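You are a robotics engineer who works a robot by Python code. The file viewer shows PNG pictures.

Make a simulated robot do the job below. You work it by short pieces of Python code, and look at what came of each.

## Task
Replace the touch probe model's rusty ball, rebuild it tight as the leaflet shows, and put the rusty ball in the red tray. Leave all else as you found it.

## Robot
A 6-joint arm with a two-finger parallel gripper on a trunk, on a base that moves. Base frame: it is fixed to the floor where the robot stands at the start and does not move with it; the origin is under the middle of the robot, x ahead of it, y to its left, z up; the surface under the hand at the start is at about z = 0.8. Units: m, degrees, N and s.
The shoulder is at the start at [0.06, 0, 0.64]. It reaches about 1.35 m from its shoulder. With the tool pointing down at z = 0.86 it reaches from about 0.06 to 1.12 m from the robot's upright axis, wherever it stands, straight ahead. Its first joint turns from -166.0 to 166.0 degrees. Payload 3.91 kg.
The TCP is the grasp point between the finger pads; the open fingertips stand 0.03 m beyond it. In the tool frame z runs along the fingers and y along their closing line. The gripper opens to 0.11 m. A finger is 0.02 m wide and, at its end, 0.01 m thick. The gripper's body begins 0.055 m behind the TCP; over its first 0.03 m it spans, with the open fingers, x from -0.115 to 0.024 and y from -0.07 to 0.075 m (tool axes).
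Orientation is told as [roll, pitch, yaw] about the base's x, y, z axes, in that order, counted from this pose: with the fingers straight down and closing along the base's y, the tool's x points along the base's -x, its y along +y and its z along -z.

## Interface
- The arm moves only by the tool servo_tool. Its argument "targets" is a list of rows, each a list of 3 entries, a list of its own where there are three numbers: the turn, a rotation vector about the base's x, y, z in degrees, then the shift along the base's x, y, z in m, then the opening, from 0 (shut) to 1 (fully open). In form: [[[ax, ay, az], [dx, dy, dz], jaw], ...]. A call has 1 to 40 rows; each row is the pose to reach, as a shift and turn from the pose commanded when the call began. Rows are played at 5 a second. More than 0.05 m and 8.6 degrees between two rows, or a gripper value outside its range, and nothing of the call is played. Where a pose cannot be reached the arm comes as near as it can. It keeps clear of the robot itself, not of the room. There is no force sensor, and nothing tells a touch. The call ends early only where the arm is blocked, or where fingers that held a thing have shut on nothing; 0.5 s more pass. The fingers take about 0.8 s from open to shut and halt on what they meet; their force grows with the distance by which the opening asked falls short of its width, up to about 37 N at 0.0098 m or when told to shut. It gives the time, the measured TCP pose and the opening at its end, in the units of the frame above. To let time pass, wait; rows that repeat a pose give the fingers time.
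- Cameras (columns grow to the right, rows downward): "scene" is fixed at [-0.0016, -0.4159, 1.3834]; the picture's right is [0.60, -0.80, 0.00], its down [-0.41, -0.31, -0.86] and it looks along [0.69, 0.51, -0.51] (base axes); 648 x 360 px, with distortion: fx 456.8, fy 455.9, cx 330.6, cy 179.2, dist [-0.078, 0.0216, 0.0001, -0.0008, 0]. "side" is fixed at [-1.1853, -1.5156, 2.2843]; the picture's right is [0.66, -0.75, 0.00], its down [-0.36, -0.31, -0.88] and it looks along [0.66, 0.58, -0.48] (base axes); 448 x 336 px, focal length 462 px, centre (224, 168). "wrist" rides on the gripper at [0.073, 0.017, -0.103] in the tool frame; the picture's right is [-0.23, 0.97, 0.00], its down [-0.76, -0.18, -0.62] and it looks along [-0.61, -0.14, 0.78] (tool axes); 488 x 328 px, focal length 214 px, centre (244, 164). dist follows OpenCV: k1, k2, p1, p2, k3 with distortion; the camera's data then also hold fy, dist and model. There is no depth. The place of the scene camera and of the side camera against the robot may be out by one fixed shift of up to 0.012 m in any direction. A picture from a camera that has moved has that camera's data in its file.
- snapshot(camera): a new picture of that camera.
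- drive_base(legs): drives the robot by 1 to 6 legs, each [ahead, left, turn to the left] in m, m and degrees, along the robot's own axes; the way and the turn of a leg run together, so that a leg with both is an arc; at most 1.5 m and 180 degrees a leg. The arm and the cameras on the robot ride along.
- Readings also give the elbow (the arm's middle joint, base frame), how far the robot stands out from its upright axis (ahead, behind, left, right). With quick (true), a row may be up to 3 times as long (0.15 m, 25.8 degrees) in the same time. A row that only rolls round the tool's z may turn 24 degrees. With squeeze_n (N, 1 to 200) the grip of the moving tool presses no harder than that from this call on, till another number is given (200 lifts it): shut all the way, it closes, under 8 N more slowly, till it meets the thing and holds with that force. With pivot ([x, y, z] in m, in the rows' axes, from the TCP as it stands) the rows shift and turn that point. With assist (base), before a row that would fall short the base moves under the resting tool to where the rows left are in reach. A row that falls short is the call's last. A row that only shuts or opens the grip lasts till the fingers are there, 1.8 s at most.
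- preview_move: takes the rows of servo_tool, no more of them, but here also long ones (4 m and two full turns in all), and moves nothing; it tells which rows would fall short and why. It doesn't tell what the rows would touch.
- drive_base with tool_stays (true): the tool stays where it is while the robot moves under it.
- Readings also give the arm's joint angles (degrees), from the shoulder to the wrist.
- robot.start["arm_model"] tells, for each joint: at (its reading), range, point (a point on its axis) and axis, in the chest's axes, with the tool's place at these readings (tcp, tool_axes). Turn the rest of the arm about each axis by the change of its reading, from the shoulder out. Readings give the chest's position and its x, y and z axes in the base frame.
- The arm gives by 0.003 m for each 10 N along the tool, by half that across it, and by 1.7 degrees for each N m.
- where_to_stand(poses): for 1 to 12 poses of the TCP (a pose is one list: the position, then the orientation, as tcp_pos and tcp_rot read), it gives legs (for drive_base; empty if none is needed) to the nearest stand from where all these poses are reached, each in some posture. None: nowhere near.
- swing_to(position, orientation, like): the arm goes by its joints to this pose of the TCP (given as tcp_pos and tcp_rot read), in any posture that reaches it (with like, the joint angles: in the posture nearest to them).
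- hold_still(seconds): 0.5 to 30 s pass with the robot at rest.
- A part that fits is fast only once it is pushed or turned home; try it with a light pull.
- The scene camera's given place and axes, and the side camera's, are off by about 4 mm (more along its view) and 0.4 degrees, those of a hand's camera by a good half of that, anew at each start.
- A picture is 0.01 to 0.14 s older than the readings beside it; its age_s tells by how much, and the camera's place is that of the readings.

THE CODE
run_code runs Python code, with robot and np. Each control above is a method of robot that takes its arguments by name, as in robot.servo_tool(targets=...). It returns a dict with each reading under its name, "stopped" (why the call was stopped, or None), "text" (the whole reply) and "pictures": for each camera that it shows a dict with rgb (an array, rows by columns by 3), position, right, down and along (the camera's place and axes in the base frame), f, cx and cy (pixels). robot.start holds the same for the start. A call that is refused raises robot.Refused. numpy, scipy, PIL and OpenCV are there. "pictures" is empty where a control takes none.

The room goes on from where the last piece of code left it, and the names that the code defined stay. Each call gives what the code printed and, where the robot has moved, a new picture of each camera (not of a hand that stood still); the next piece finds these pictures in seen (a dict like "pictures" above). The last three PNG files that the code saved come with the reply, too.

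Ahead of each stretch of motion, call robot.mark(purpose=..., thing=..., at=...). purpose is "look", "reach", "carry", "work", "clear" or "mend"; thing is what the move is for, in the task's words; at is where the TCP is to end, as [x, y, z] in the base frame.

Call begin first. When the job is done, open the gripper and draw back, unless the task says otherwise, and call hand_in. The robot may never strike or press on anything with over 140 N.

Request:
begin()

```text
The code runs in /workdir/runs/start0.
time: 0.0
tcp_pos: [0.5656, -0.2177, 1.051]
tcp_rot: [0.0, 0.0, 0.1]
opening: 0.1098
joint angles: [23.4, -4.6, 0.0, 97.0, 0.0, 87.5, -23.4]
elbow: [0.0593, 0.0028, 1.2328]
robot x, y, heading: [-0.0009, -0.0021, -0.2]
stands out: [0.687, 0.305, 0.305, 0.305]
chest position: [0.0612, 0.0003, 0.6382]
chest axes: [[1.0, 0.0, -0.0025], [0.0, 1.0, 0.0007], [0.0025, -0.0007, 1.0]]
at 0 s; pictures: scene, wrist, side
```

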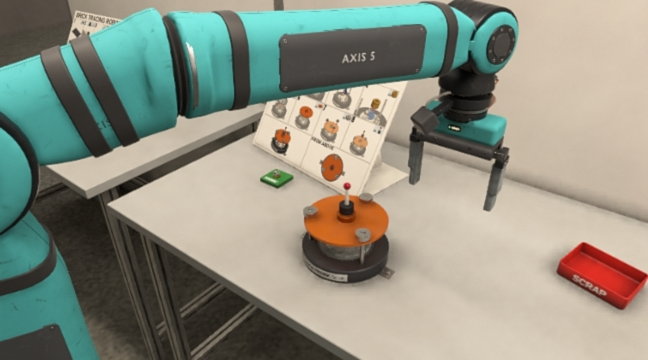

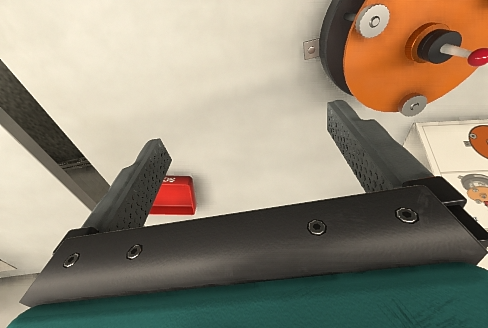

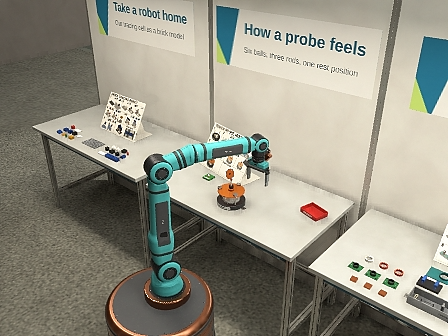

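```python
from PIL import Image
import cv2, os
print(os.getcwd())
print({k:v for k,v in robot.start.items() if k not in('pictures',)})
P=robot.start['pictures']
for k,v in P.items(): print(k,{a:b for a,b in v.items() if a!='rgb'})
def crop(p,box,s,name):
    im=Image.fromarray(p['rgb'] if isinstance(p,dict) else p).crop(box)
    im=im.resize((int(im.width*s),int(im.height*s)),Image.BICUBIC); im.save(name)
crop(P['scene'],(240,70,420,210),6,'a.png')
crop(P['scene'],(280,170,410,300),7,'b.png')
crop(P['wrist'],(288,0,488,220),4,'c.png')
```

```text
/workdir/runs/start0
{'stopped': None, 'text': 'time: 0.0\ntcp_pos: [0.5656, -0.2177, 1.051]\ntcp_rot: [0.0, 0.0, 0.1]\nopening: 0.1098\njoint angles: [23.4, -4.6, 0.0, 97.0, 0.0, 87.5, -23.4]\nelbow: [0.0593, 0.0028, 1.2328]\nrobot x, y, heading: [-0.0009, -0.0021, -0.2]\nstands out: [0.687, 0.305, 0.305, 0.305]\nchest position: [0.0612, 0.0003, 0.6382]\nchest axes: [[1.0, 0.0, -0.0025], [0.0, 1.0, 0.0007], [0.0025, -0.0007, 1.0]]', 'time': 0.0, 'tcp_pos': [0.5656, -0.2177, 1.051], 'tcp_rot': [0.0, 0.0, 0.1], 'opening': 0.1098, 'joint angles': [23.4, -4.6, 0.0, 97.0, 0.0, 87.5, -23.4], 'elbow': [0.0593, 0.0028, 1.2328], 'robot x, y, heading': [-0.0009, -0.0021, -0.2], 'stands out': [0.687, 0.305, 0.305, 0.305], 'chest position': [0.0612, 0.0003, 0.6382], 'chest axes': [[1.0, 0.0, -0.0025], [0.0, 1.0, 0.0007], [0.0025, -0.0007, 1.0]], 'arm_model': {'at': [23.36, -4.64, 0.0, 96.97, -0.01, 87.52, -23.36], 'range': [[-164.0, 164.0], [-84.0, 118.0], [0.0, 0.0], [2.0, 147.0], [-164.0, 164.0], [-115.0, 115.0], [-172.0, 172.0]], 'point': [[-0.0012, 0.0003, -0.1493], [-0.0016, 0.0004, 0.0007], [-0.0152, 0.0062, 0.1779], [-0.0048, 0.0016, 0.5953], [0.1575, -0.0685, 0.6348], [0.4988, -0.216, 0.6206], [0.4992, -0.2161, 0.5506]], 'axis': [[0.0025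, -0.0007, -1.0], [0.3965, 0.918, 0.0004], [0.0, 0.0, 0.0], [0.3965, 0.918, 0.0004], [0.9174, -0.3962, -0.0381], [0.3965, 0.918, 0.0001], [0.0049, -0.002, -1.0]], 'slides': [False, False, False, False, False, False, False], 'tcp': [0.4998, -0.2164, 0.4156], 'tool_axes': [[-1.0, 0.0, -0.0049], [0.0, 1.0, -0.002], [0.0049, -0.002, -1.0]]}}
scene {'position': array([-0.0016, -0.4159,  1.3834]), 'right': array([ 0.598 , -0.8015,  0.    ]), 'down': array([-0.4113, -0.3068, -0.8583]), 'along': array([ 0.688 ,  0.5133, -0.5131]), 'f': 456.8, 'cx': 330.6, 'cy': 179.2, 'fy': 455.9, 'dist': array([-0.078 ,  0.0216,  0.0001, -0.0008,  0.    ]), 'model': 'radial', 'age_s': 0.027}
wrist {'position': array([ 0.4926, -0.201 ,  1.1551]), 'right': array([0.2272, 0.9738, 0.001 ]), 'down': array([ 0.7617, -0.1783,  0.623 ]), 'along': array([ 0.6069, -0.1408, -0.7822]), 'f': 213.9, 'cx': 244.0, 'cy': 164.0, 'age_s': 0.049}
side {'position': array([-1.1853, -1.5156,  2.2843]), 'right': array([ 0.6584, -0.7527,  0.    ]), 'down': array([-0.3599, -0.3148, -0.8782]), 'along': array([ 0.6611,  0.5782, -0.4782]), 'f': 461.6, 'cx': 224.0, 'cy': 168.0, 'age_s': 0.033}
at 0 s; pictures: a.png, b.png, c.png
```

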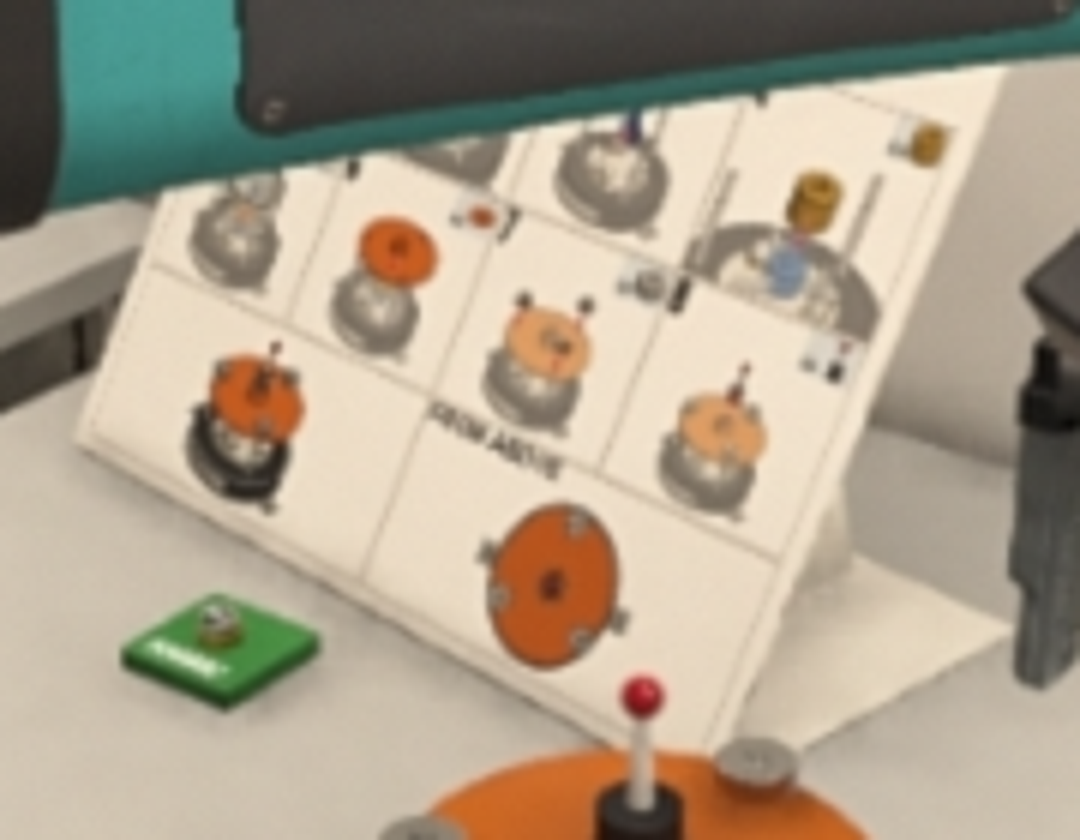

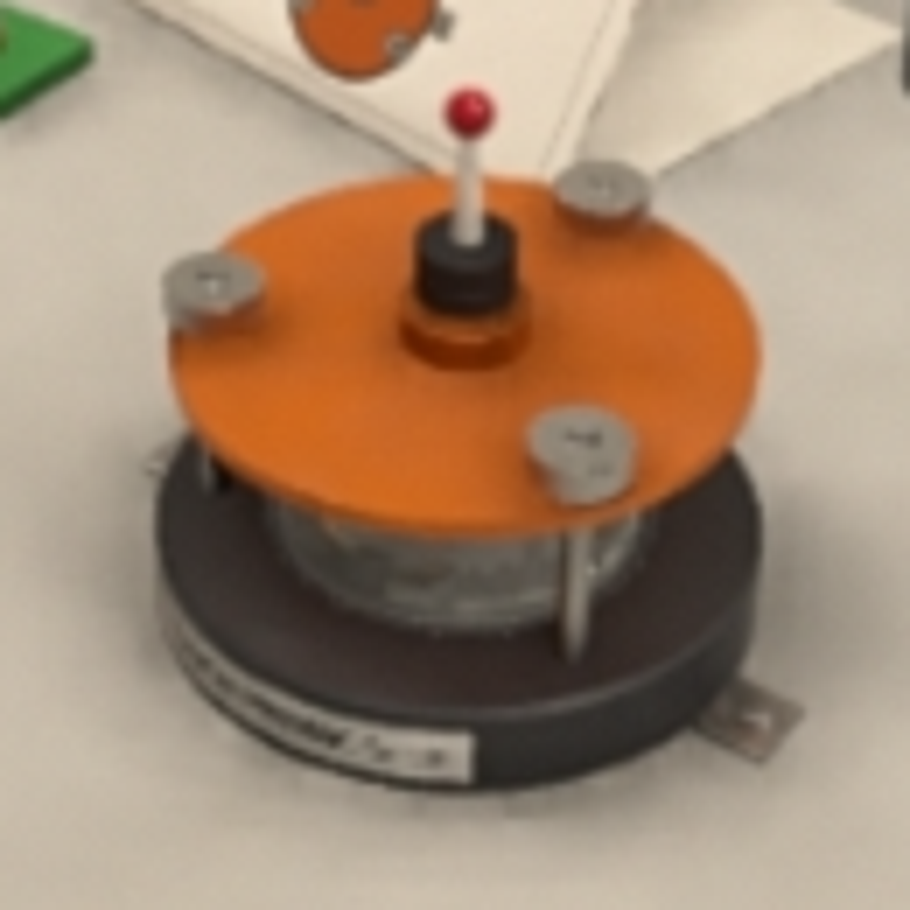

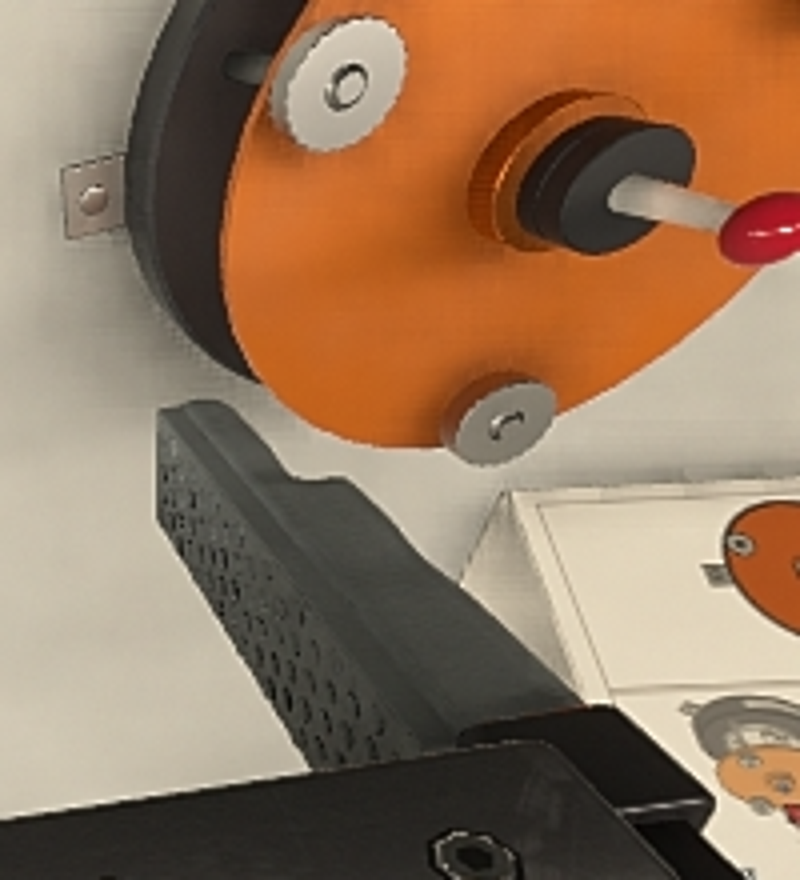

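```python
from scipy.spatial.transform import Rotation as Rot
from scipy.optimize import least_squares
np.set_printoptions(precision=4,suppress=True,linewidth=150)
def Kd(p):
    K=np.array([[p['f'],0,p['cx']],[0,p.get('fy',p['f']),p['cy']],[0,0,1.]])
    return K,np.array(p.get('dist',np.zeros(5)),float)
def Rc(p): return np.array([p['right'],p['down'],p['along']],float)
def ray(p,u,v):
    K,d=Kd(p); xy=cv2.undistortPoints(np.array([[[u,v]]],float),K,d)[0,0]
    r=Rc(p).T@np.array([xy[0],xy[1],1.]); return np.array(p['position'],float),r/np.linalg.norm(r)
def onz(p,u,v,z):
    o,r=ray(p,u,v); return o+r*(z-o[2])/r[2]
def proj(p,X):
    X=np.atleast_2d(np.array(X,float)); K,d=Kd(p)
    c=(X-np.array(p['position']))@Rc(p).T
    return cv2.projectPoints(c,np.zeros(3),np.zeros(3),K,d)[0][:,0,:]
def tri(*obs):
    A=np.zeros((3,3));b=np.zeros(3)
    for p,u,v in obs:
        o,r=ray(p,u,v); M=np.eye(3)-np.outer(r,r); A+=M;b+=M@o
    X=np.linalg.solve(A,b)
    return X,[np.round(proj(p,X)[0]-[u,v],1) for p,u,v in obs]
S0=P['scene'];W0=P['wrist'];D0=P['side']
print('ball',tri((S0,280+470/7,170+112/7),(W0,288+770/4,229/4)))
print('nut near',tri((S0,280+582/7,170+440/7),(W0,288+346/4,84/4)))
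print('nut far',tri((S0,280+604/7,170+186/7),(W0,288+506/4,423/4)))
print('tab',tri((S0,280+755/7,170+718/7),(W0,288+93/4,200/4)))
print('collar top',tri((S0,280+467/7,170+238/7),(W0,288+625/4,193/4)))
for n,(u,v) in dict(leafL=(240+78/6,70+440/6),leafR=(240+700/6,70+780/6),green=(240+220/6,70+650/6),tray1=(557,270),tray2=(622,309),tray3=(648,283),tabA=(107,205),tabB=(355,360),wall=(540,186),wall2=(648,225)).items(): print(n,onz(S0,u,v,0.8))
print(onz(W0,288+505/4,492/4,.8))
crop(D0,(180,100,350,240),6,'a.png')
```

```text
ball (array([ 0.5803, -0.016 ,  0.9516]), [array([-1.4, -2. ]), array([-7.1, -0. ])])
nut near (array([ 0.5448, -0.0775,  0.8918]), [array([-1. , -0.7]), array([-2.4,  0.9])])
nut far (array([ 0.6564, -0.0112,  0.8855]), [array([-1.2, -1.2]), array([-3.2,  0.1])])
tab (array([ 0.5817, -0.1158,  0.7906]), [array([ 0., -0.]), array([-0., -0.])])
collar top (array([ 0.5812, -0.0155,  0.9102]), [array([-1.3, -1.4]), array([-4.6,  0.5])])
leafL [0.8087 0.4669 0.8   ]
leafR [0.7414 0.0632 0.8   ]
green [0.7035 0.2783 0.8   ]
tray1 [ 0.768  -0.3783  0.8   ]
tray2 [ 0.731  -0.4981  0.8   ]
tray3 [ 0.8317 -0.5293  0.8   ]
tabA [0.3785 0.5121 0.8   ]
tabB [ 0.3761 -0.1801  0.8   ]
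wall [ 1.0637 -0.2664  0.8   ]
wall2 [ 1.0408 -0.5098  0.8   ]
[0.7456 0.0625 0.8   ]
at 0 s; pictures: a.png
```

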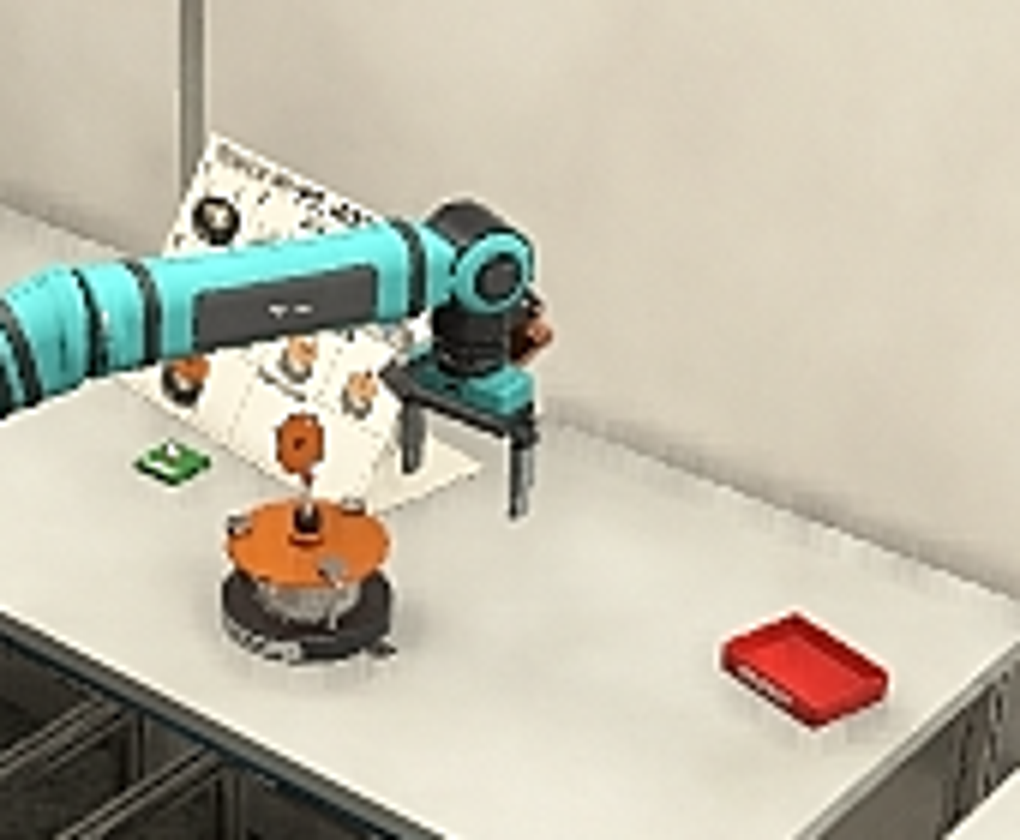

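```python
zt=0.795
A=onz(S0,240+78/6,70+440/6,zt);B=onz(W0,288+505/4,492/4,zt)
e=(B-A)/np.linalg.norm(B-A); n0=np.array([-e[1],e[0],0]); print(A,B,e,n0,np.linalg.norm(B-A))
def onplane(p,u,v,X,n):
    o,r=ray(p,u,v); return o+r*((X-o)@n)/(r@n)
T=onplane(S0,240+1005/6,70+70/6,B,e); print(T, np.degrees(np.arctan2((T-B)@n0,(T-B)[2])))
T2=onplane(D0,180+213/6,100+132/6,A,e); print(T2, np.degrees(np.arctan2((T2-A)@n0,(T2-A)[2])),np.linalg.norm(T2-A))
R0=np.diag([-1.,1,-1])
def RR(r=0,p=0,y=0): return Rot.from_euler('xyz',[r,p,y],degrees=True)
class St: pass
st=St(); st.p=np.array(robot.start['tcp_pos']); st.R=RR(*robot.start['tcp_rot']); st.j=1.0; st.last=robot.start
CAM=np.array([0.073,0.017,-0.103])
def plan(wps,v=0.2,w=38,blend=0.03,ease=True):
    """wps: list of (pos, rot(Rotation or None), opening m or None). returns list of (p,R,j)"""
    ps=[st.p];Rs=[st.R];js=[st.j]
    for wp in wps:
        p,R,o=wp[:3]
        ps.append(ps[-1] if p is None else np.array(p,float)); Rs.append(Rs[-1] if R is None else R); js.append(js[-1] if o is None else min(1,o/0.11))
    ts=[0]
    for i in range(1,len(ps)):
        vi=wps[i-1][3] if len(wps[i-1])>3 else v
        ts.append(ts[-1]+max(np.linalg.norm(ps[i]-ps[i-1])/vi,np.degrees((Rs[i]*Rs[i-1].inv()).magnitude())/w,0.02))
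    from scipy.spatial.transform import Slerp
    sl=Slerp(ts,Rot.concatenate(Rs)); Tt=ts[-1]; h=0.15 if ease else 0.0
    n=int(np.ceil((Tt+2*h)/0.2)); out=[]; ps=np.array(ps)
    for k in range(1,n+1):
        t=-h+(Tt+2*h)*k/n; tt=np.clip(t+np.linspace(-h,h,9),0,Tt)
        p=np.array([np.interp(tt,ts,ps[:,a]).mean() for a in range(3)])
        out.append((p,sl(tt).mean(),float(np.interp(np.clip(t+h,0,Tt),ts,js))))
    return out
def torows(pl):
    return [[[float(x) for x in (R*st.R.inv()).as_rotvec(degrees=True)],[float(x) for x in p-st.p],float(np.clip(j,0,1))] for p,R,j in pl]
def play(pl,quiet=False,**kw):
    while pl:
        n=0; acc=0; Rp=st.R
        while n<min(40,len(pl)):
            acc+=np.degrees((pl[n][1]*Rp.inv()).magnitude()); Rp=pl[n][1]
            if acc>176: break
            n+=1
        ch,pl=pl[:n],pl[n:]
        r=robot.servo_tool(targets=torows(ch),**kw); st.last=r
        st.p,st.R,st.j=np.array(ch[-1][0]),ch[-1][1],ch[-1][2]
        if r['stopped']:
            print('STOPPED',r['text']); st.p=np.array(r['tcp_pos']); st.R=RR(*r['tcp_rot']); break
    if not quiet: show(r)
    return r
def show(r): print('t',r['time'],'pos',r['tcp_pos'],'err mm',np.round((np.array(r['tcp_pos'])-st.p)*1000,1),'rot',r['tcp_rot'],'rerr',np.round((RR(*r['tcp_rot'])*st.R.inv()).as_rotvec(degrees=True),2),'open',r['opening'],'q',r['joint angles'])
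def go(*wps,v=0.2,w=38,**kw): return play(plan(list(wps),v,w),**kw)
up=(T2-A)/np.linalg.norm(T2-A); nin=np.cross(up,e); nin*=np.sign(nin[0]); print(nin)
Cc=(A+B)/2+up*0.22
Rl=RR(0,-40,np.degrees(np.arctan2(nin[1],nin[0]))+5)
cam=Cc-nin*0.235; tl=cam-Rl.as_matrix()@R0@CAM; print(Cc,cam,tl)
def fakecam(p,R):
    M=R.as_matrix()@R0; M0=RR(*robot.start['tcp_rot']).as_matrix()@R0
    d={k:M@M0.T@W0[k] for k in('right','down','along')}; d.update(position=p+M@CAM,f=W0['f'],cx=244,cy=164); return d
print(proj(fakecam(tl,Rl),[A,B,T2,T2+B-A,A+up*.12,B+up*.12]))
for q in ([0,0,.03],[-.115,0,-.055],[-.115,0,-.15]): print((A-(tl+Rl.as_matrix()@R0@np.array(q)))@nin)
print(robot.preview_move(targets=torows(plan([(tl,Rl,None)])))['text'])
```

```text
[0.8156 0.4744 0.795 ] [0.7491 0.0662 0.795 ] [-0.1608 -0.987   0.    ] [ 0.987  -0.1608  0.    ] 0.41360596093657886
[0.903  0.0412 1.045 ] 31.941890995723032
[0.9727 0.4489 1.0532] 31.63984750644391 0.3033200328105473
[ 0.8403 -0.1369 -0.5246]
[0.8963 0.2518 0.9823] [0.6988 0.2839 1.1056] [0.8193 0.2579 1.0736]
[[ 504.2773 -335.4271]
 [ -80.7862 -171.1146]
 [ 440.3557  131.4404]
 [  88.3781  189.7013]
 [ 470.1884  -86.4503]
 [   6.6759   15.436 ]]
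0.08497283605214327
0.129530590963781
0.21949681396054585
every row is in reach
at 0 s; pictures: scene, wrist, side
```

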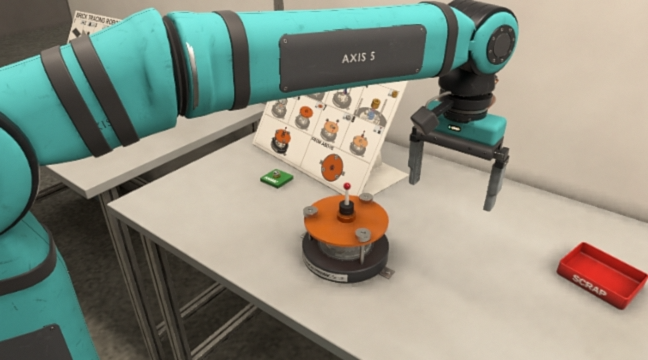

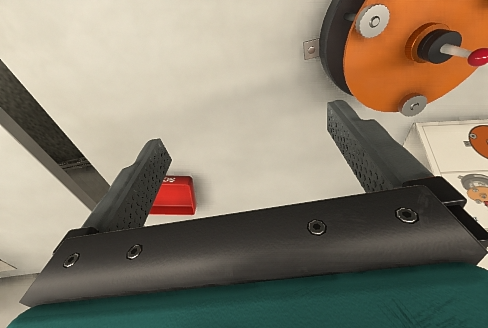

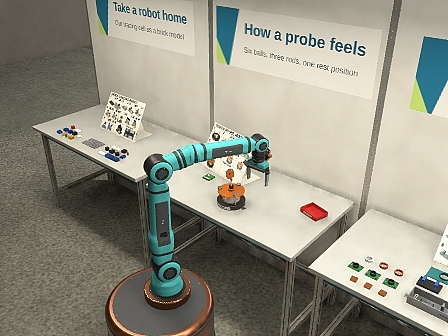

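```python
Cc=(A+B)/2+up*0.19
Rl=RR(0,-33,np.degrees(np.arctan2(nin[1],nin[0])))*Rot.from_euler('z',13,degrees=True)
cam=Cc-nin*0.235; tl=cam-Rl.as_matrix()@R0@CAM; print(Cc,cam,tl)
print(proj(fakecam(tl,Rl),[T2,T2+B-A,A+up*.09,B+up*.09]))
for q in ([0,0.06,.03],[0,-0.06,.03],[-.115,0,-.055],[-.115,0,-.15]): print((A-(tl+Rl.as_matrix()@R0@np.array(q)))@nin)
robot.mark(purpose='look',thing='leaflet',at=list(tl))
go(([0.66,0.10,1.06],RR(0,-20,2),None),(tl,Rl,None),v=0.22)
def snap(c='wrist'):
    r=robot.snapshot(camera=c); return r['pictures'][c]
WL=snap()
def rect(p,O,ex,ey,w,h,ppm,name=None):
    xs,ys=np.meshgrid(np.arange(int(w*ppm))/ppm,np.arange(int(h*ppm))/ppm)
    X=np.array(O)+xs.reshape(-1,1)*np.array(ex)+ys.reshape(-1,1)*np.array(ey)
    uv=proj(p,X).astype(np.float32).reshape(xs.shape+(2,))
    im=cv2.remap(p['rgb'],uv[...,0],uv[...,1],cv2.INTER_CUBIC)
    if name: Image.fromarray(im).save(name)
    return im
_=rect(WL,T2-e*.01+up*.01,e,-up,.44,.32,3200,'a.png')
```

```text
[0.8807 0.2543 0.9568] [0.6833 0.2865 1.08  ] [0.8007 0.2672 1.0345]
[[418.5093 211.115 ]
 [ 71.0975 212.2819]
 [458.8631   6.2089]
 [ 29.4507   8.3719]]
0.08849468662961325
0.07693291903260448
0.11152976978717079
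0.19737494145472761
t 4.4 pos [0.8002, 0.2697, 1.0349] err mm [-0.5  2.5  0.4] rot [-8.4, -32.1, 5.9] rerr [-0.07 -0.06 -0.29] open 0.1098 q [-24.6, 9.0, 0.0, 86.7, -21.4, 57.7, 28.4]
at 4 s; pictures: scene, wrist, side, a.png
```

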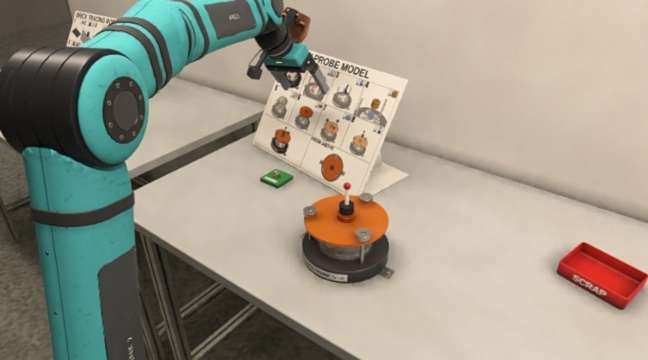

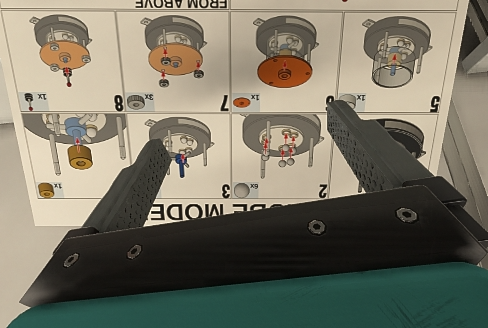

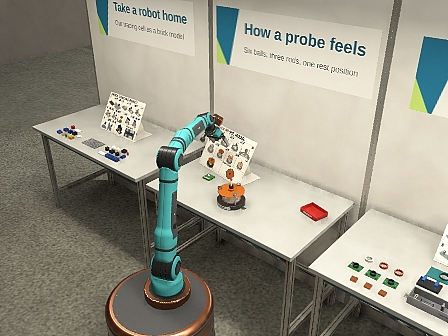

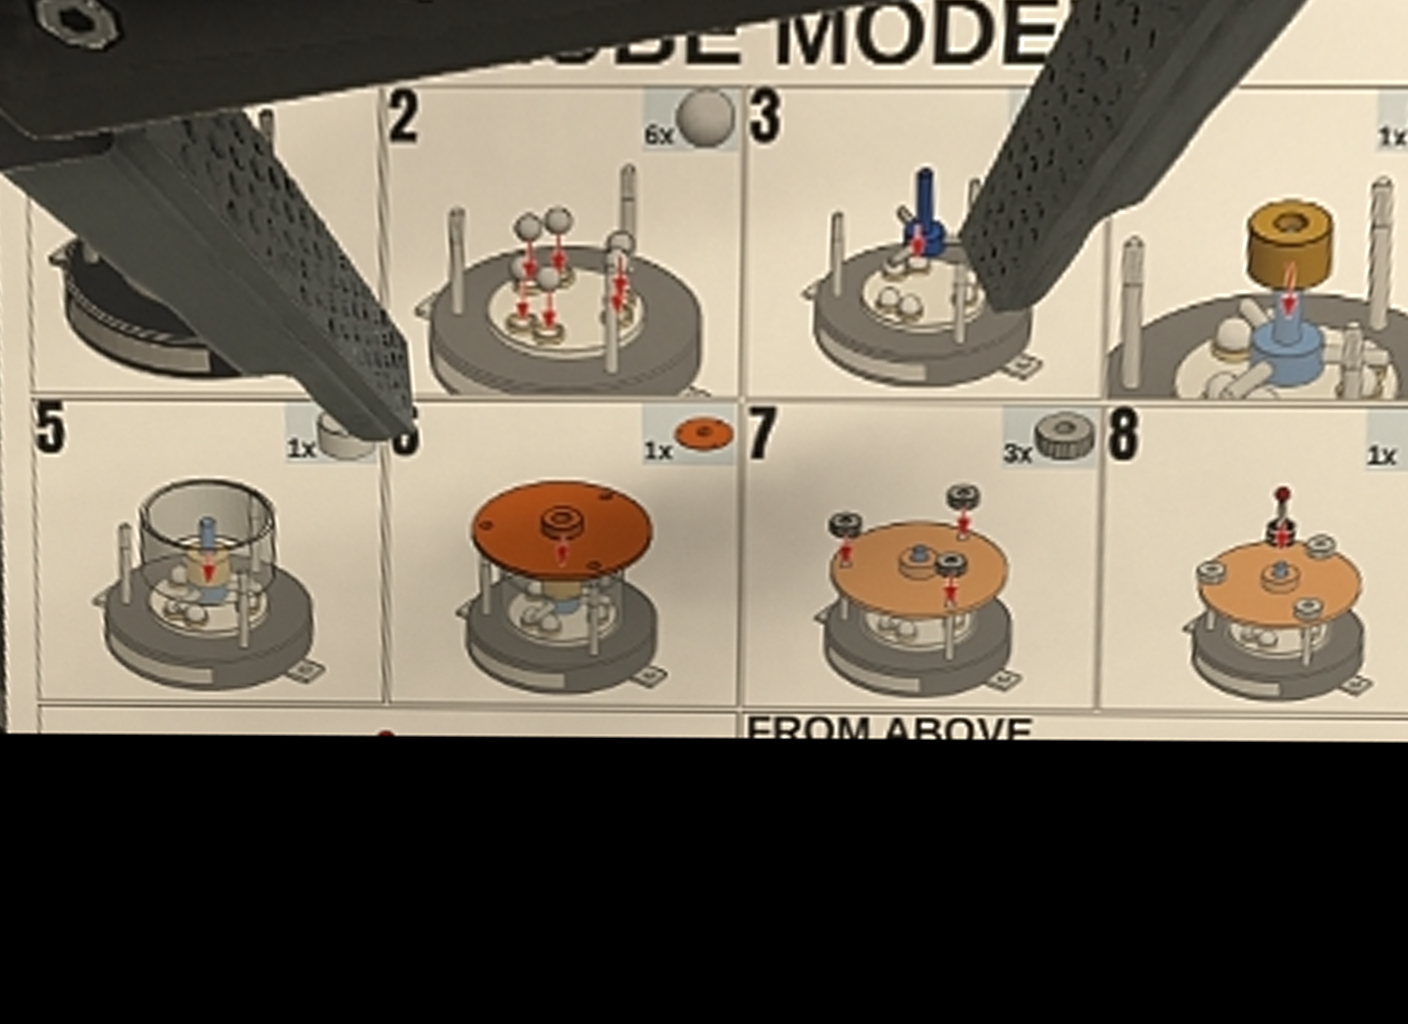

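```python
def snapn(c='wrist',n=4):
    ps=[snap(c) for _ in range(n)]; p=dict(ps[-1]); p['rgb']=np.mean([q['rgb'] for q in ps],0).round().astype(np.uint8); return p
WL=snapn(); SL=snapn('scene',6)
im=WL['rgb'][::-1,::-1].copy()
crop(im,(140,120,480,225),4.5,'a.png'); crop(im,(30,210,260,328),6.5,'b.png'); crop(im,(250,210,488,328),6.5,'c.png')
```

```text
at 4 s; pictures: a.png, b.png, c.png
```

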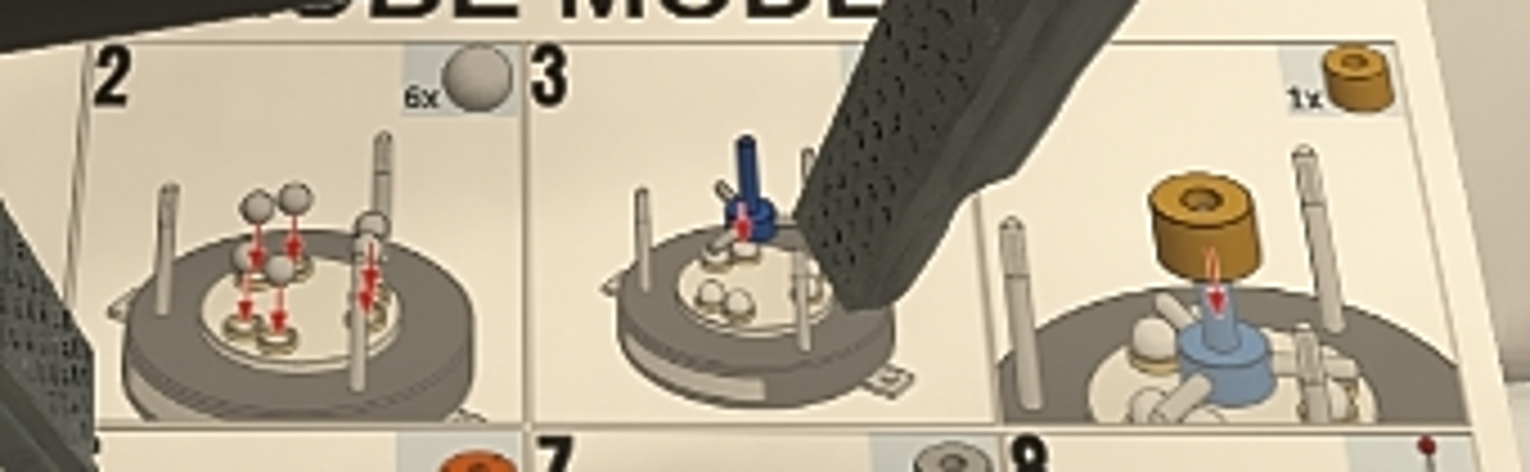

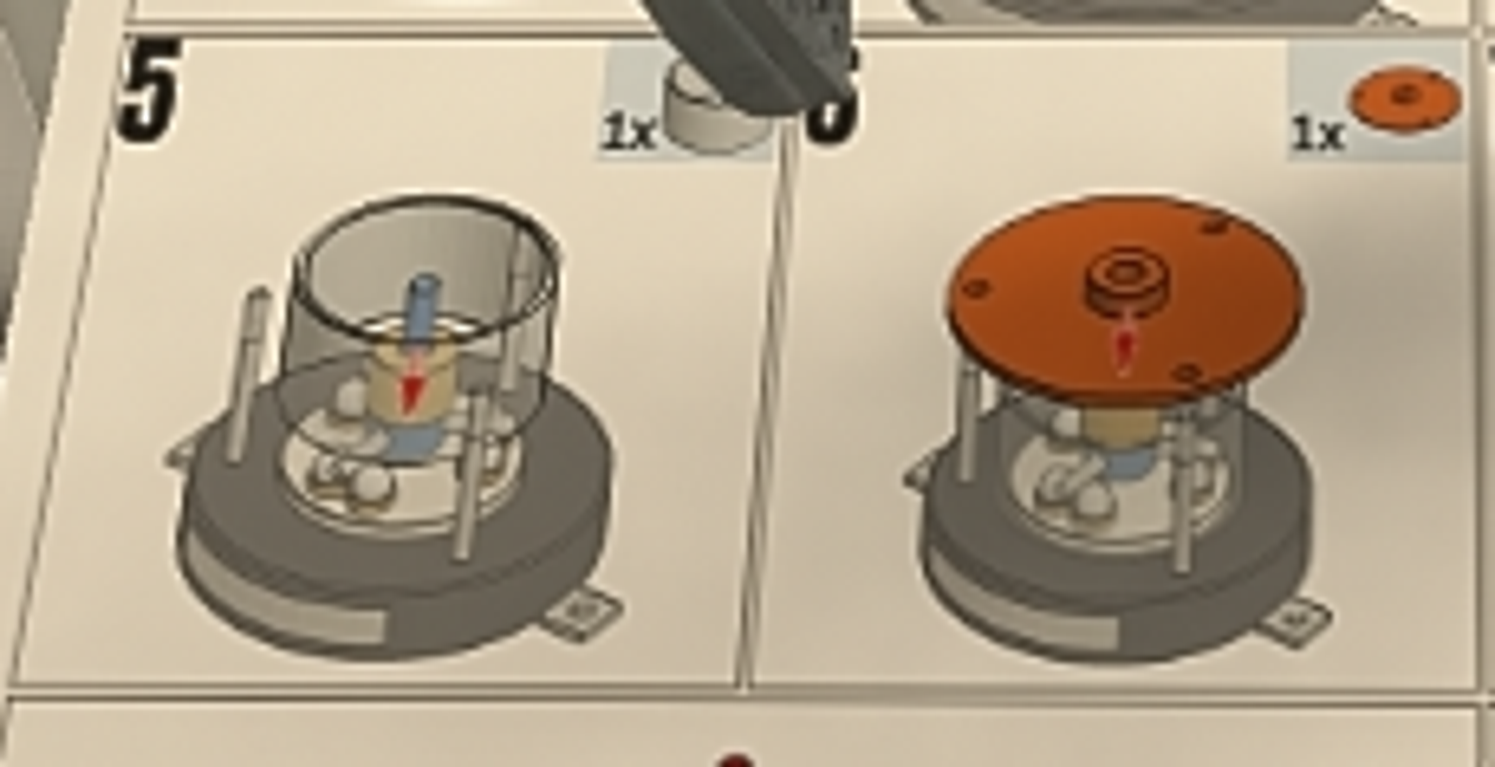

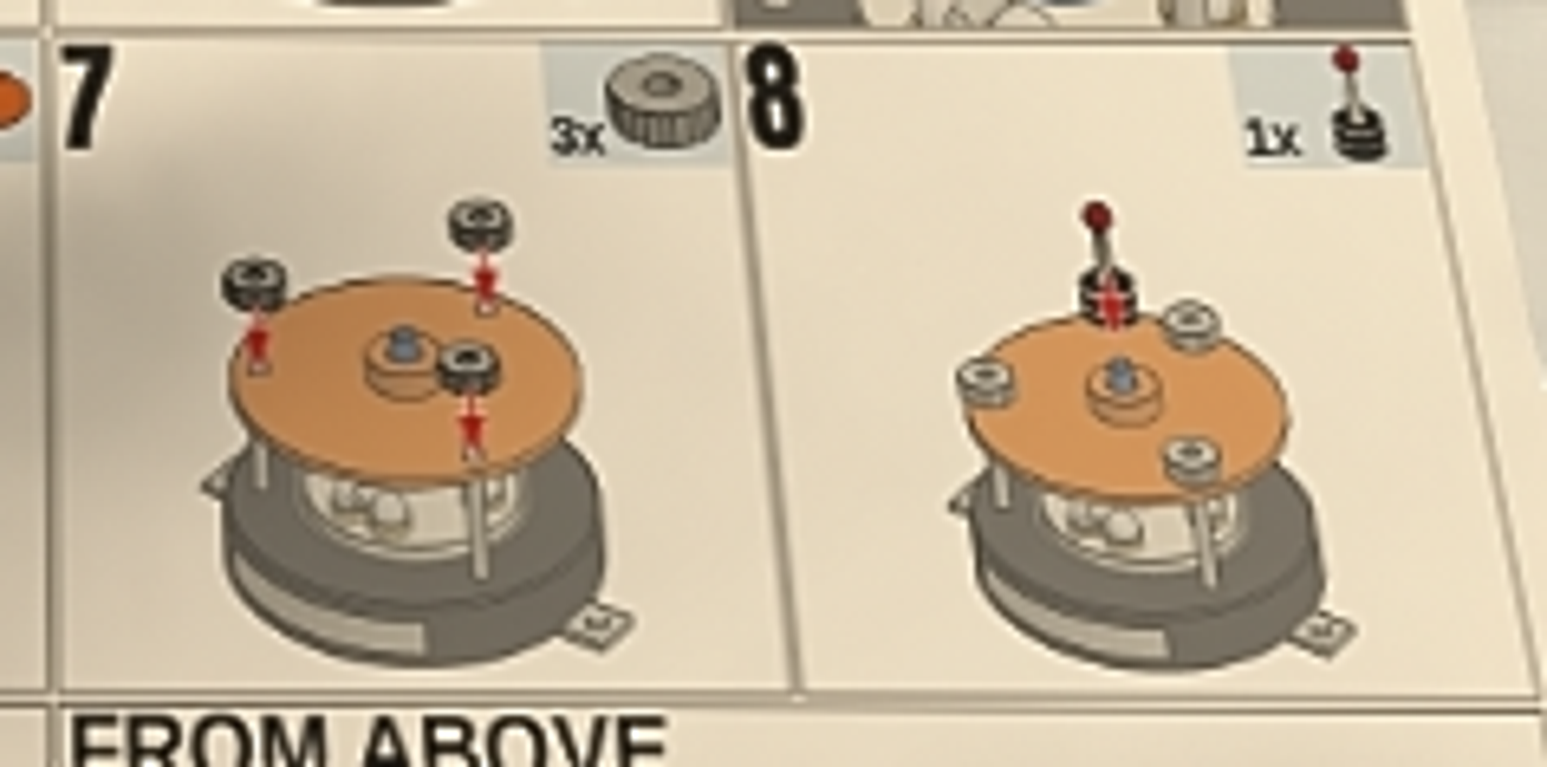

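```python
robot.mark(purpose='reach',thing='stylus',at=[0.581,-0.016,0.928])
LOG=[]
def look(name,n=3,scene=True):
    w=snapn('wrist',n); s=snapn('scene',n) if scene else None
    r=st.last
    V[name]=dict(w=w,s=s,p=np.array(r['tcp_pos']),R=RR(*r['tcp_rot']),cp=st.p.copy(),cR=st.R,o=r['opening'],q=r['joint angles'],base=r['robot x, y, heading'])
    return V[name]
V={}
V['start']=dict(w=W0,s=S0,p=np.array(robot.start['tcp_pos']),R=RR(*robot.start['tcp_rot']),cp=np.array(robot.start['tcp_pos']),cR=RR(*robot.start['tcp_rot']),o=.1098)
r=go(([0.581,-0.016,1.015],RR(0,0,0),0.055),v=0.2)
print(r['text'])
v=look('a1')
crop(v['w'],(100,0,400,200),5,'a.png')
```

```text
t 8.0 pos [0.5798, -0.0138, 1.0182] err mm [-1.2  2.2  3.2] rot [-0.2, 0.1, -0.1] rerr [-0.2  0.1 -0.1] open 0.0546 q [1.4, -7.5, 0.0, 103.2, -0.2, 84.2, -1.3]
time: 8.0
tcp_pos: [0.5798, -0.0138, 1.0182]
tcp_rot: [-0.2, 0.1, -0.1]
opening: 0.0546
joint angles: [1.4, -7.5, 0.0, 103.2, -0.2, 84.2, -1.3]
elbow: [0.0254, -0.0002, 1.2332]
joints allow a turn about the tool's z of: [170.0, -170.0]
robot x, y, heading: [-0.0009, -0.0021, -0.2]
stands out: [0.702, 0.305, 0.305, 0.305]
chest position: [0.0612, -0.0003, 0.6388]
chest axes: [[1.0, 0.0, -0.0024], [0.0, 1.0, 0.0], [0.0024, 0.0, 1.0]]
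at 8 s; pictures: scene, wrist, side, a.png
```

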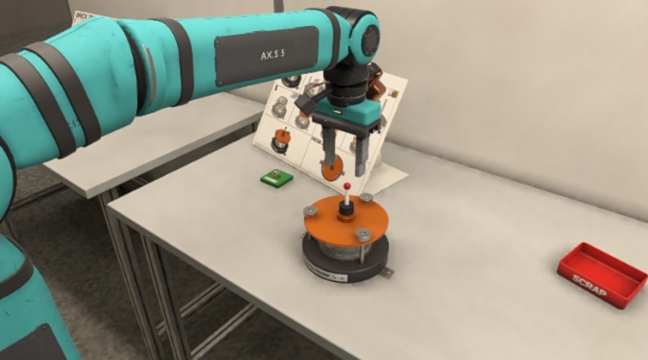

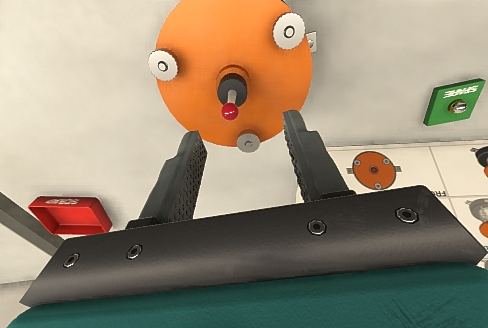

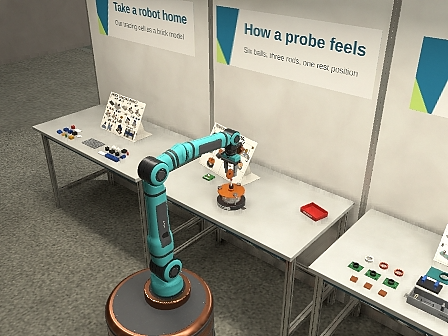

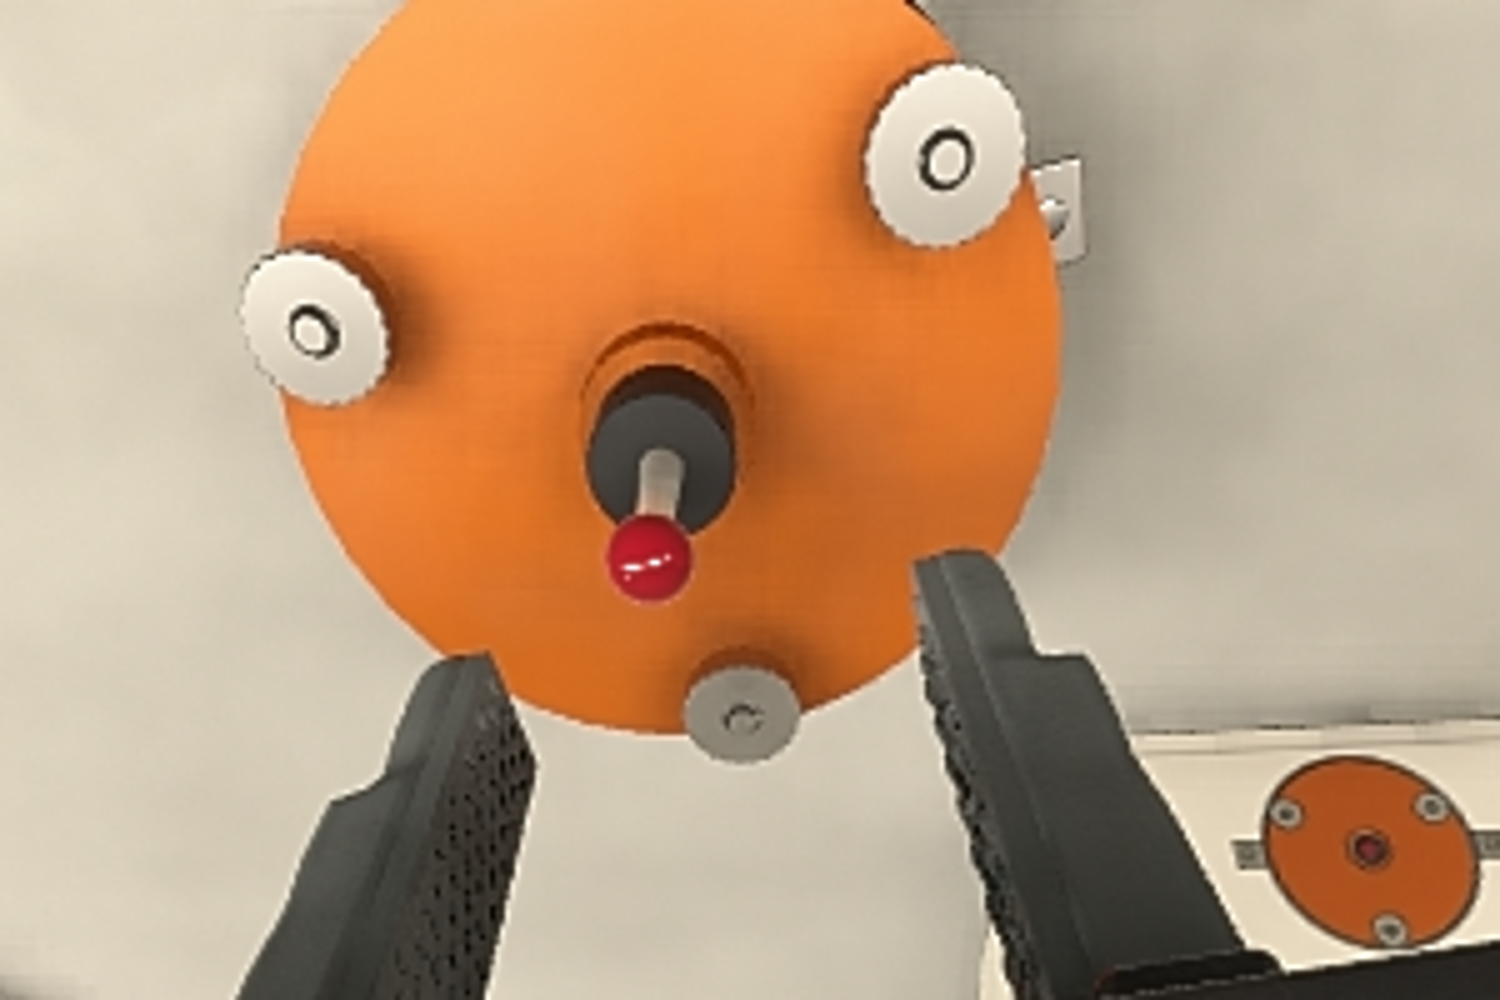

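```python
W1=V['a1']['w']; print({k:v for k,v in W1.items() if k!='rgb'})
def c2p(x0,y0,s): return lambda X,Y:(x0+X/s,y0+Y/s)
f0=c2p(288,0,4); f1=c2p(100,0,5); fs=c2p(280,170,7)
print('nutA',tri((W0,*f0(346,86)),(W1,*f1(313,330))))
print('nutB',tri((W0,*f0(507,424)),(W1,*f1(743,717))))
print('ball',tri((W0,*f0(770,229)),(W1,*f1(650,559))))
print('collar',tri((W0,*f0(627,192)),(W1,*f1(661,467))))
print('nutC',tri((S0,*fs(212,284)),(W1,*f1(946,159))))
print('nutA',tri((S0,*fs(582,440)),(W1,*f1(313,330))))
print('nutB',tri((S0,*fs(604,186)),(W1,*f1(743,717))))
print('ball',tri((S0,*fs(470,112)),(W1,*f1(650,559))))
for z in (.885,.89,.895): 
    N=np.array([onz(W1,*f1(*q),z) for q in[(313,330),(743,717),(946,159)]]); print(N,N.mean(0),np.linalg.norm(N-N.mean(0),axis=1),np.degrees(np.arctan2(*(N-N.mean(0))[:,1::-1].T)))
for k in('start','a1'):
    v=V[k];M=v['R'].as_matrix()@R0; print(M.T@(v['w']['position']-v['p']),Rc(v['w'])@M)
    for sy in(-1,1):
        print(proj(v['w'],[v['p']+M@np.array([sx*.01,sy*v['o']/2,.03]) for sx in(1,0,-1)]))
print(f1(488,655),f1(537,765),f1(913,562),f1(917,660),f0(157,410),f0(157,520))
```

```text
{'position': array([0.5069, 0.0046, 1.1211]), 'right': array([ 0.231 ,  0.9729, -0.0034]), 'down': array([ 0.7624, -0.1788,  0.622 ]), 'along': array([ 0.6045, -0.1463, -0.783 ]), 'f': 213.9, 'cx': 244.0, 'cy': 164.0, 'age_s': 0.042}
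nutA (array([ 0.5412, -0.0826,  0.9073]), [array([ 0.1, -0.9]), array([0.3, 0.8])])
nutB (array([ 0.6434, -0.0228,  0.9075]), [array([-0.1, -0.5]), array([0.1, 0.5])])
ball (array([ 0.5749, -0.0232,  0.9653]), [array([ 0. , -0.9]), array([0.2, 0.9])])
collar (array([ 0.5749, -0.0233,  0.9262]), [array([ 0.1, -1. ]), array([0.2, 1. ])])
nutC (array([0.5427, 0.038 , 0.8914]), [array([-0., -0.]), array([-0.,  0.])])
nutA (array([ 0.5402, -0.0847,  0.8977]), [array([ 1.2, -0.6]), array([ 0.8, -2.3])])
nutB (array([ 0.6479, -0.0226,  0.8939]), [array([ 1.4, -1. ]), array([ 0.9, -2.6])])
ball (array([ 0.5774, -0.0237,  0.9529]), [array([ 1.2, -0.7]), array([ 1.1, -2.8])])
[[ 0.5439 -0.0916  0.885 ]
 [ 0.657  -0.0257  0.885 ]
 [ 0.5437  0.0389  0.885 ]] [ 0.5816 -0.0261  0.885 ] [0.0755 0.0755 0.0753] [-119.8862    0.3279  120.1955]
[[ 0.5431 -0.0896  0.89  ]
 [ 0.6539 -0.0251  0.89  ]
 [ 0.5429  0.0382  0.89  ]] [ 0.58   -0.0255  0.89  ] [0.0739 0.0739 0.0737] [-119.8862    0.3279  120.1955]
[[ 0.5424 -0.0875  0.895 ]
 [ 0.6507 -0.0244  0.895 ]
 [ 0.5421  0.0375  0.895 ]] [ 0.5784 -0.0248  0.895 ] [0.0723 0.0723 0.0721] [-119.8862    0.3279  120.1955]
[ 0.073   0.0168 -0.1041] [[-0.2289  0.9734 -0.001 ]
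 [-0.7614 -0.1796 -0.623 ]
 [-0.6067 -0.1419  0.7822]]
[[166.4899 132.2996]
 [172.5138 143.7278]
 [178.0959 154.3177]]
[[323.7539  98.0745]
 [323.7941 112.1852]
 [323.8311 125.1531]]
[ 0.0731  0.0179 -0.1028] [[-0.2293  0.9733 -0.0004]
 [-0.7616 -0.1796 -0.6227]
 [-0.6061 -0.1425  0.7824]]
[[201.4198 125.8231]
 [206.2588 137.8501]
 [210.733  148.9702]]
[[279.7704 108.8187]
 [281.6333 122.1842]
 [283.3485 134.4907]]
(197.6, 131.0) (207.4, 153.0) (282.6, 112.4) (283.4, 132.0) (327.25, 102.5) (327.25, 130.0)
at 8 s; pictures: none, as the robot has not moved
```

```python
from PIL import ImageDraw
def zoom(p,box,s,pts=None,lines=None,gamma=1.0,grid=False):
    a=p['rgb'] if isinstance(p,dict) else p
    if gamma!=1: a=(255*(a/255.)**gamma).astype(np.uint8)
    im=Image.fromarray(a).crop(box); im=im.resize((int(im.width*s),int(im.height*s)),Image.BICUBIC); d=ImageDraw.Draw(im)
    if grid:
        for u in range((box[0]//10+1)*10,box[2],10): d.line([((u-box[0])*s,0),((u-box[0])*s,8)],fill='red'); d.text(((u-box[0])*s+2,8),str(u),fill='red')
        for u in range((box[1]//10+1)*10,box[3],10): d.line([(0,(u-box[1])*s),(8,(u-box[1])*s)],fill='red'); d.text((10,(u-box[1])*s-4),str(u),fill='red')
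    cols=['lime','cyan','magenta','red','blue','yellow']
    for i,l in enumerate(lines or []):
        for q in l: x,y=(q[0]-box[0])*s,(q[1]-box[1])*s; d.ellipse([x-1,y-1,x+1,y+1],fill=cols[i%6])
    for q in (pts if pts is not None else []):
        x,y=(q[0]-box[0])*s,(q[1]-box[1])*s; d.line([x-5,y,x+5,y],fill='lime'); d.line([x,y-5,x,y+5],fill='lime')
    return im
def tile(ims,name,nc=None):
    nc=nc or len(ims); w=max(i.width for i in ims);h=max(i.height for i in ims)
    o=Image.new('RGB',(w*nc,h*((len(ims)+nc-1)//nc)))
    for k,i in enumerate(ims): o.paste(i,(w*(k%nc),h*(k//nc)))
    o.save(name)
tile([zoom(W0,(130,125,190,185),10,gamma=.7),zoom(W0,(310,90,370,150),10,gamma=.7),zoom(W1,(165,120,225,180),10,gamma=.7),zoom(W1,(270,100,330,160),10,gamma=.7)],'a.png',2)
def tool(v,q): return v['p']+np.atleast_2d(q)@(v['R'].as_matrix()@R0).T
ims=[]
for k,b in(('start',(400,130,520,220)),('a1',(290,110,410,200))):
    v=V[k]; ims.append(zoom(v['s'],b,7,pts=proj(v['s'],tool(v,[[sx*.01,sy*v['o']/2,.03] for sx in(1,-1) for sy in(1,-1)]))))
tile(ims,'b.png')
for i in range(3):
    r=robot.snapshot(camera='wrist'); print(r['text'],r['pictures']['wrist']['position'])
```

```text
taken [0.5069 0.0046 1.1211]
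taken [0.5069 0.0046 1.1211]
taken [0.5069 0.0046 1.1211]
at 8 s; pictures: a.png, b.png
```

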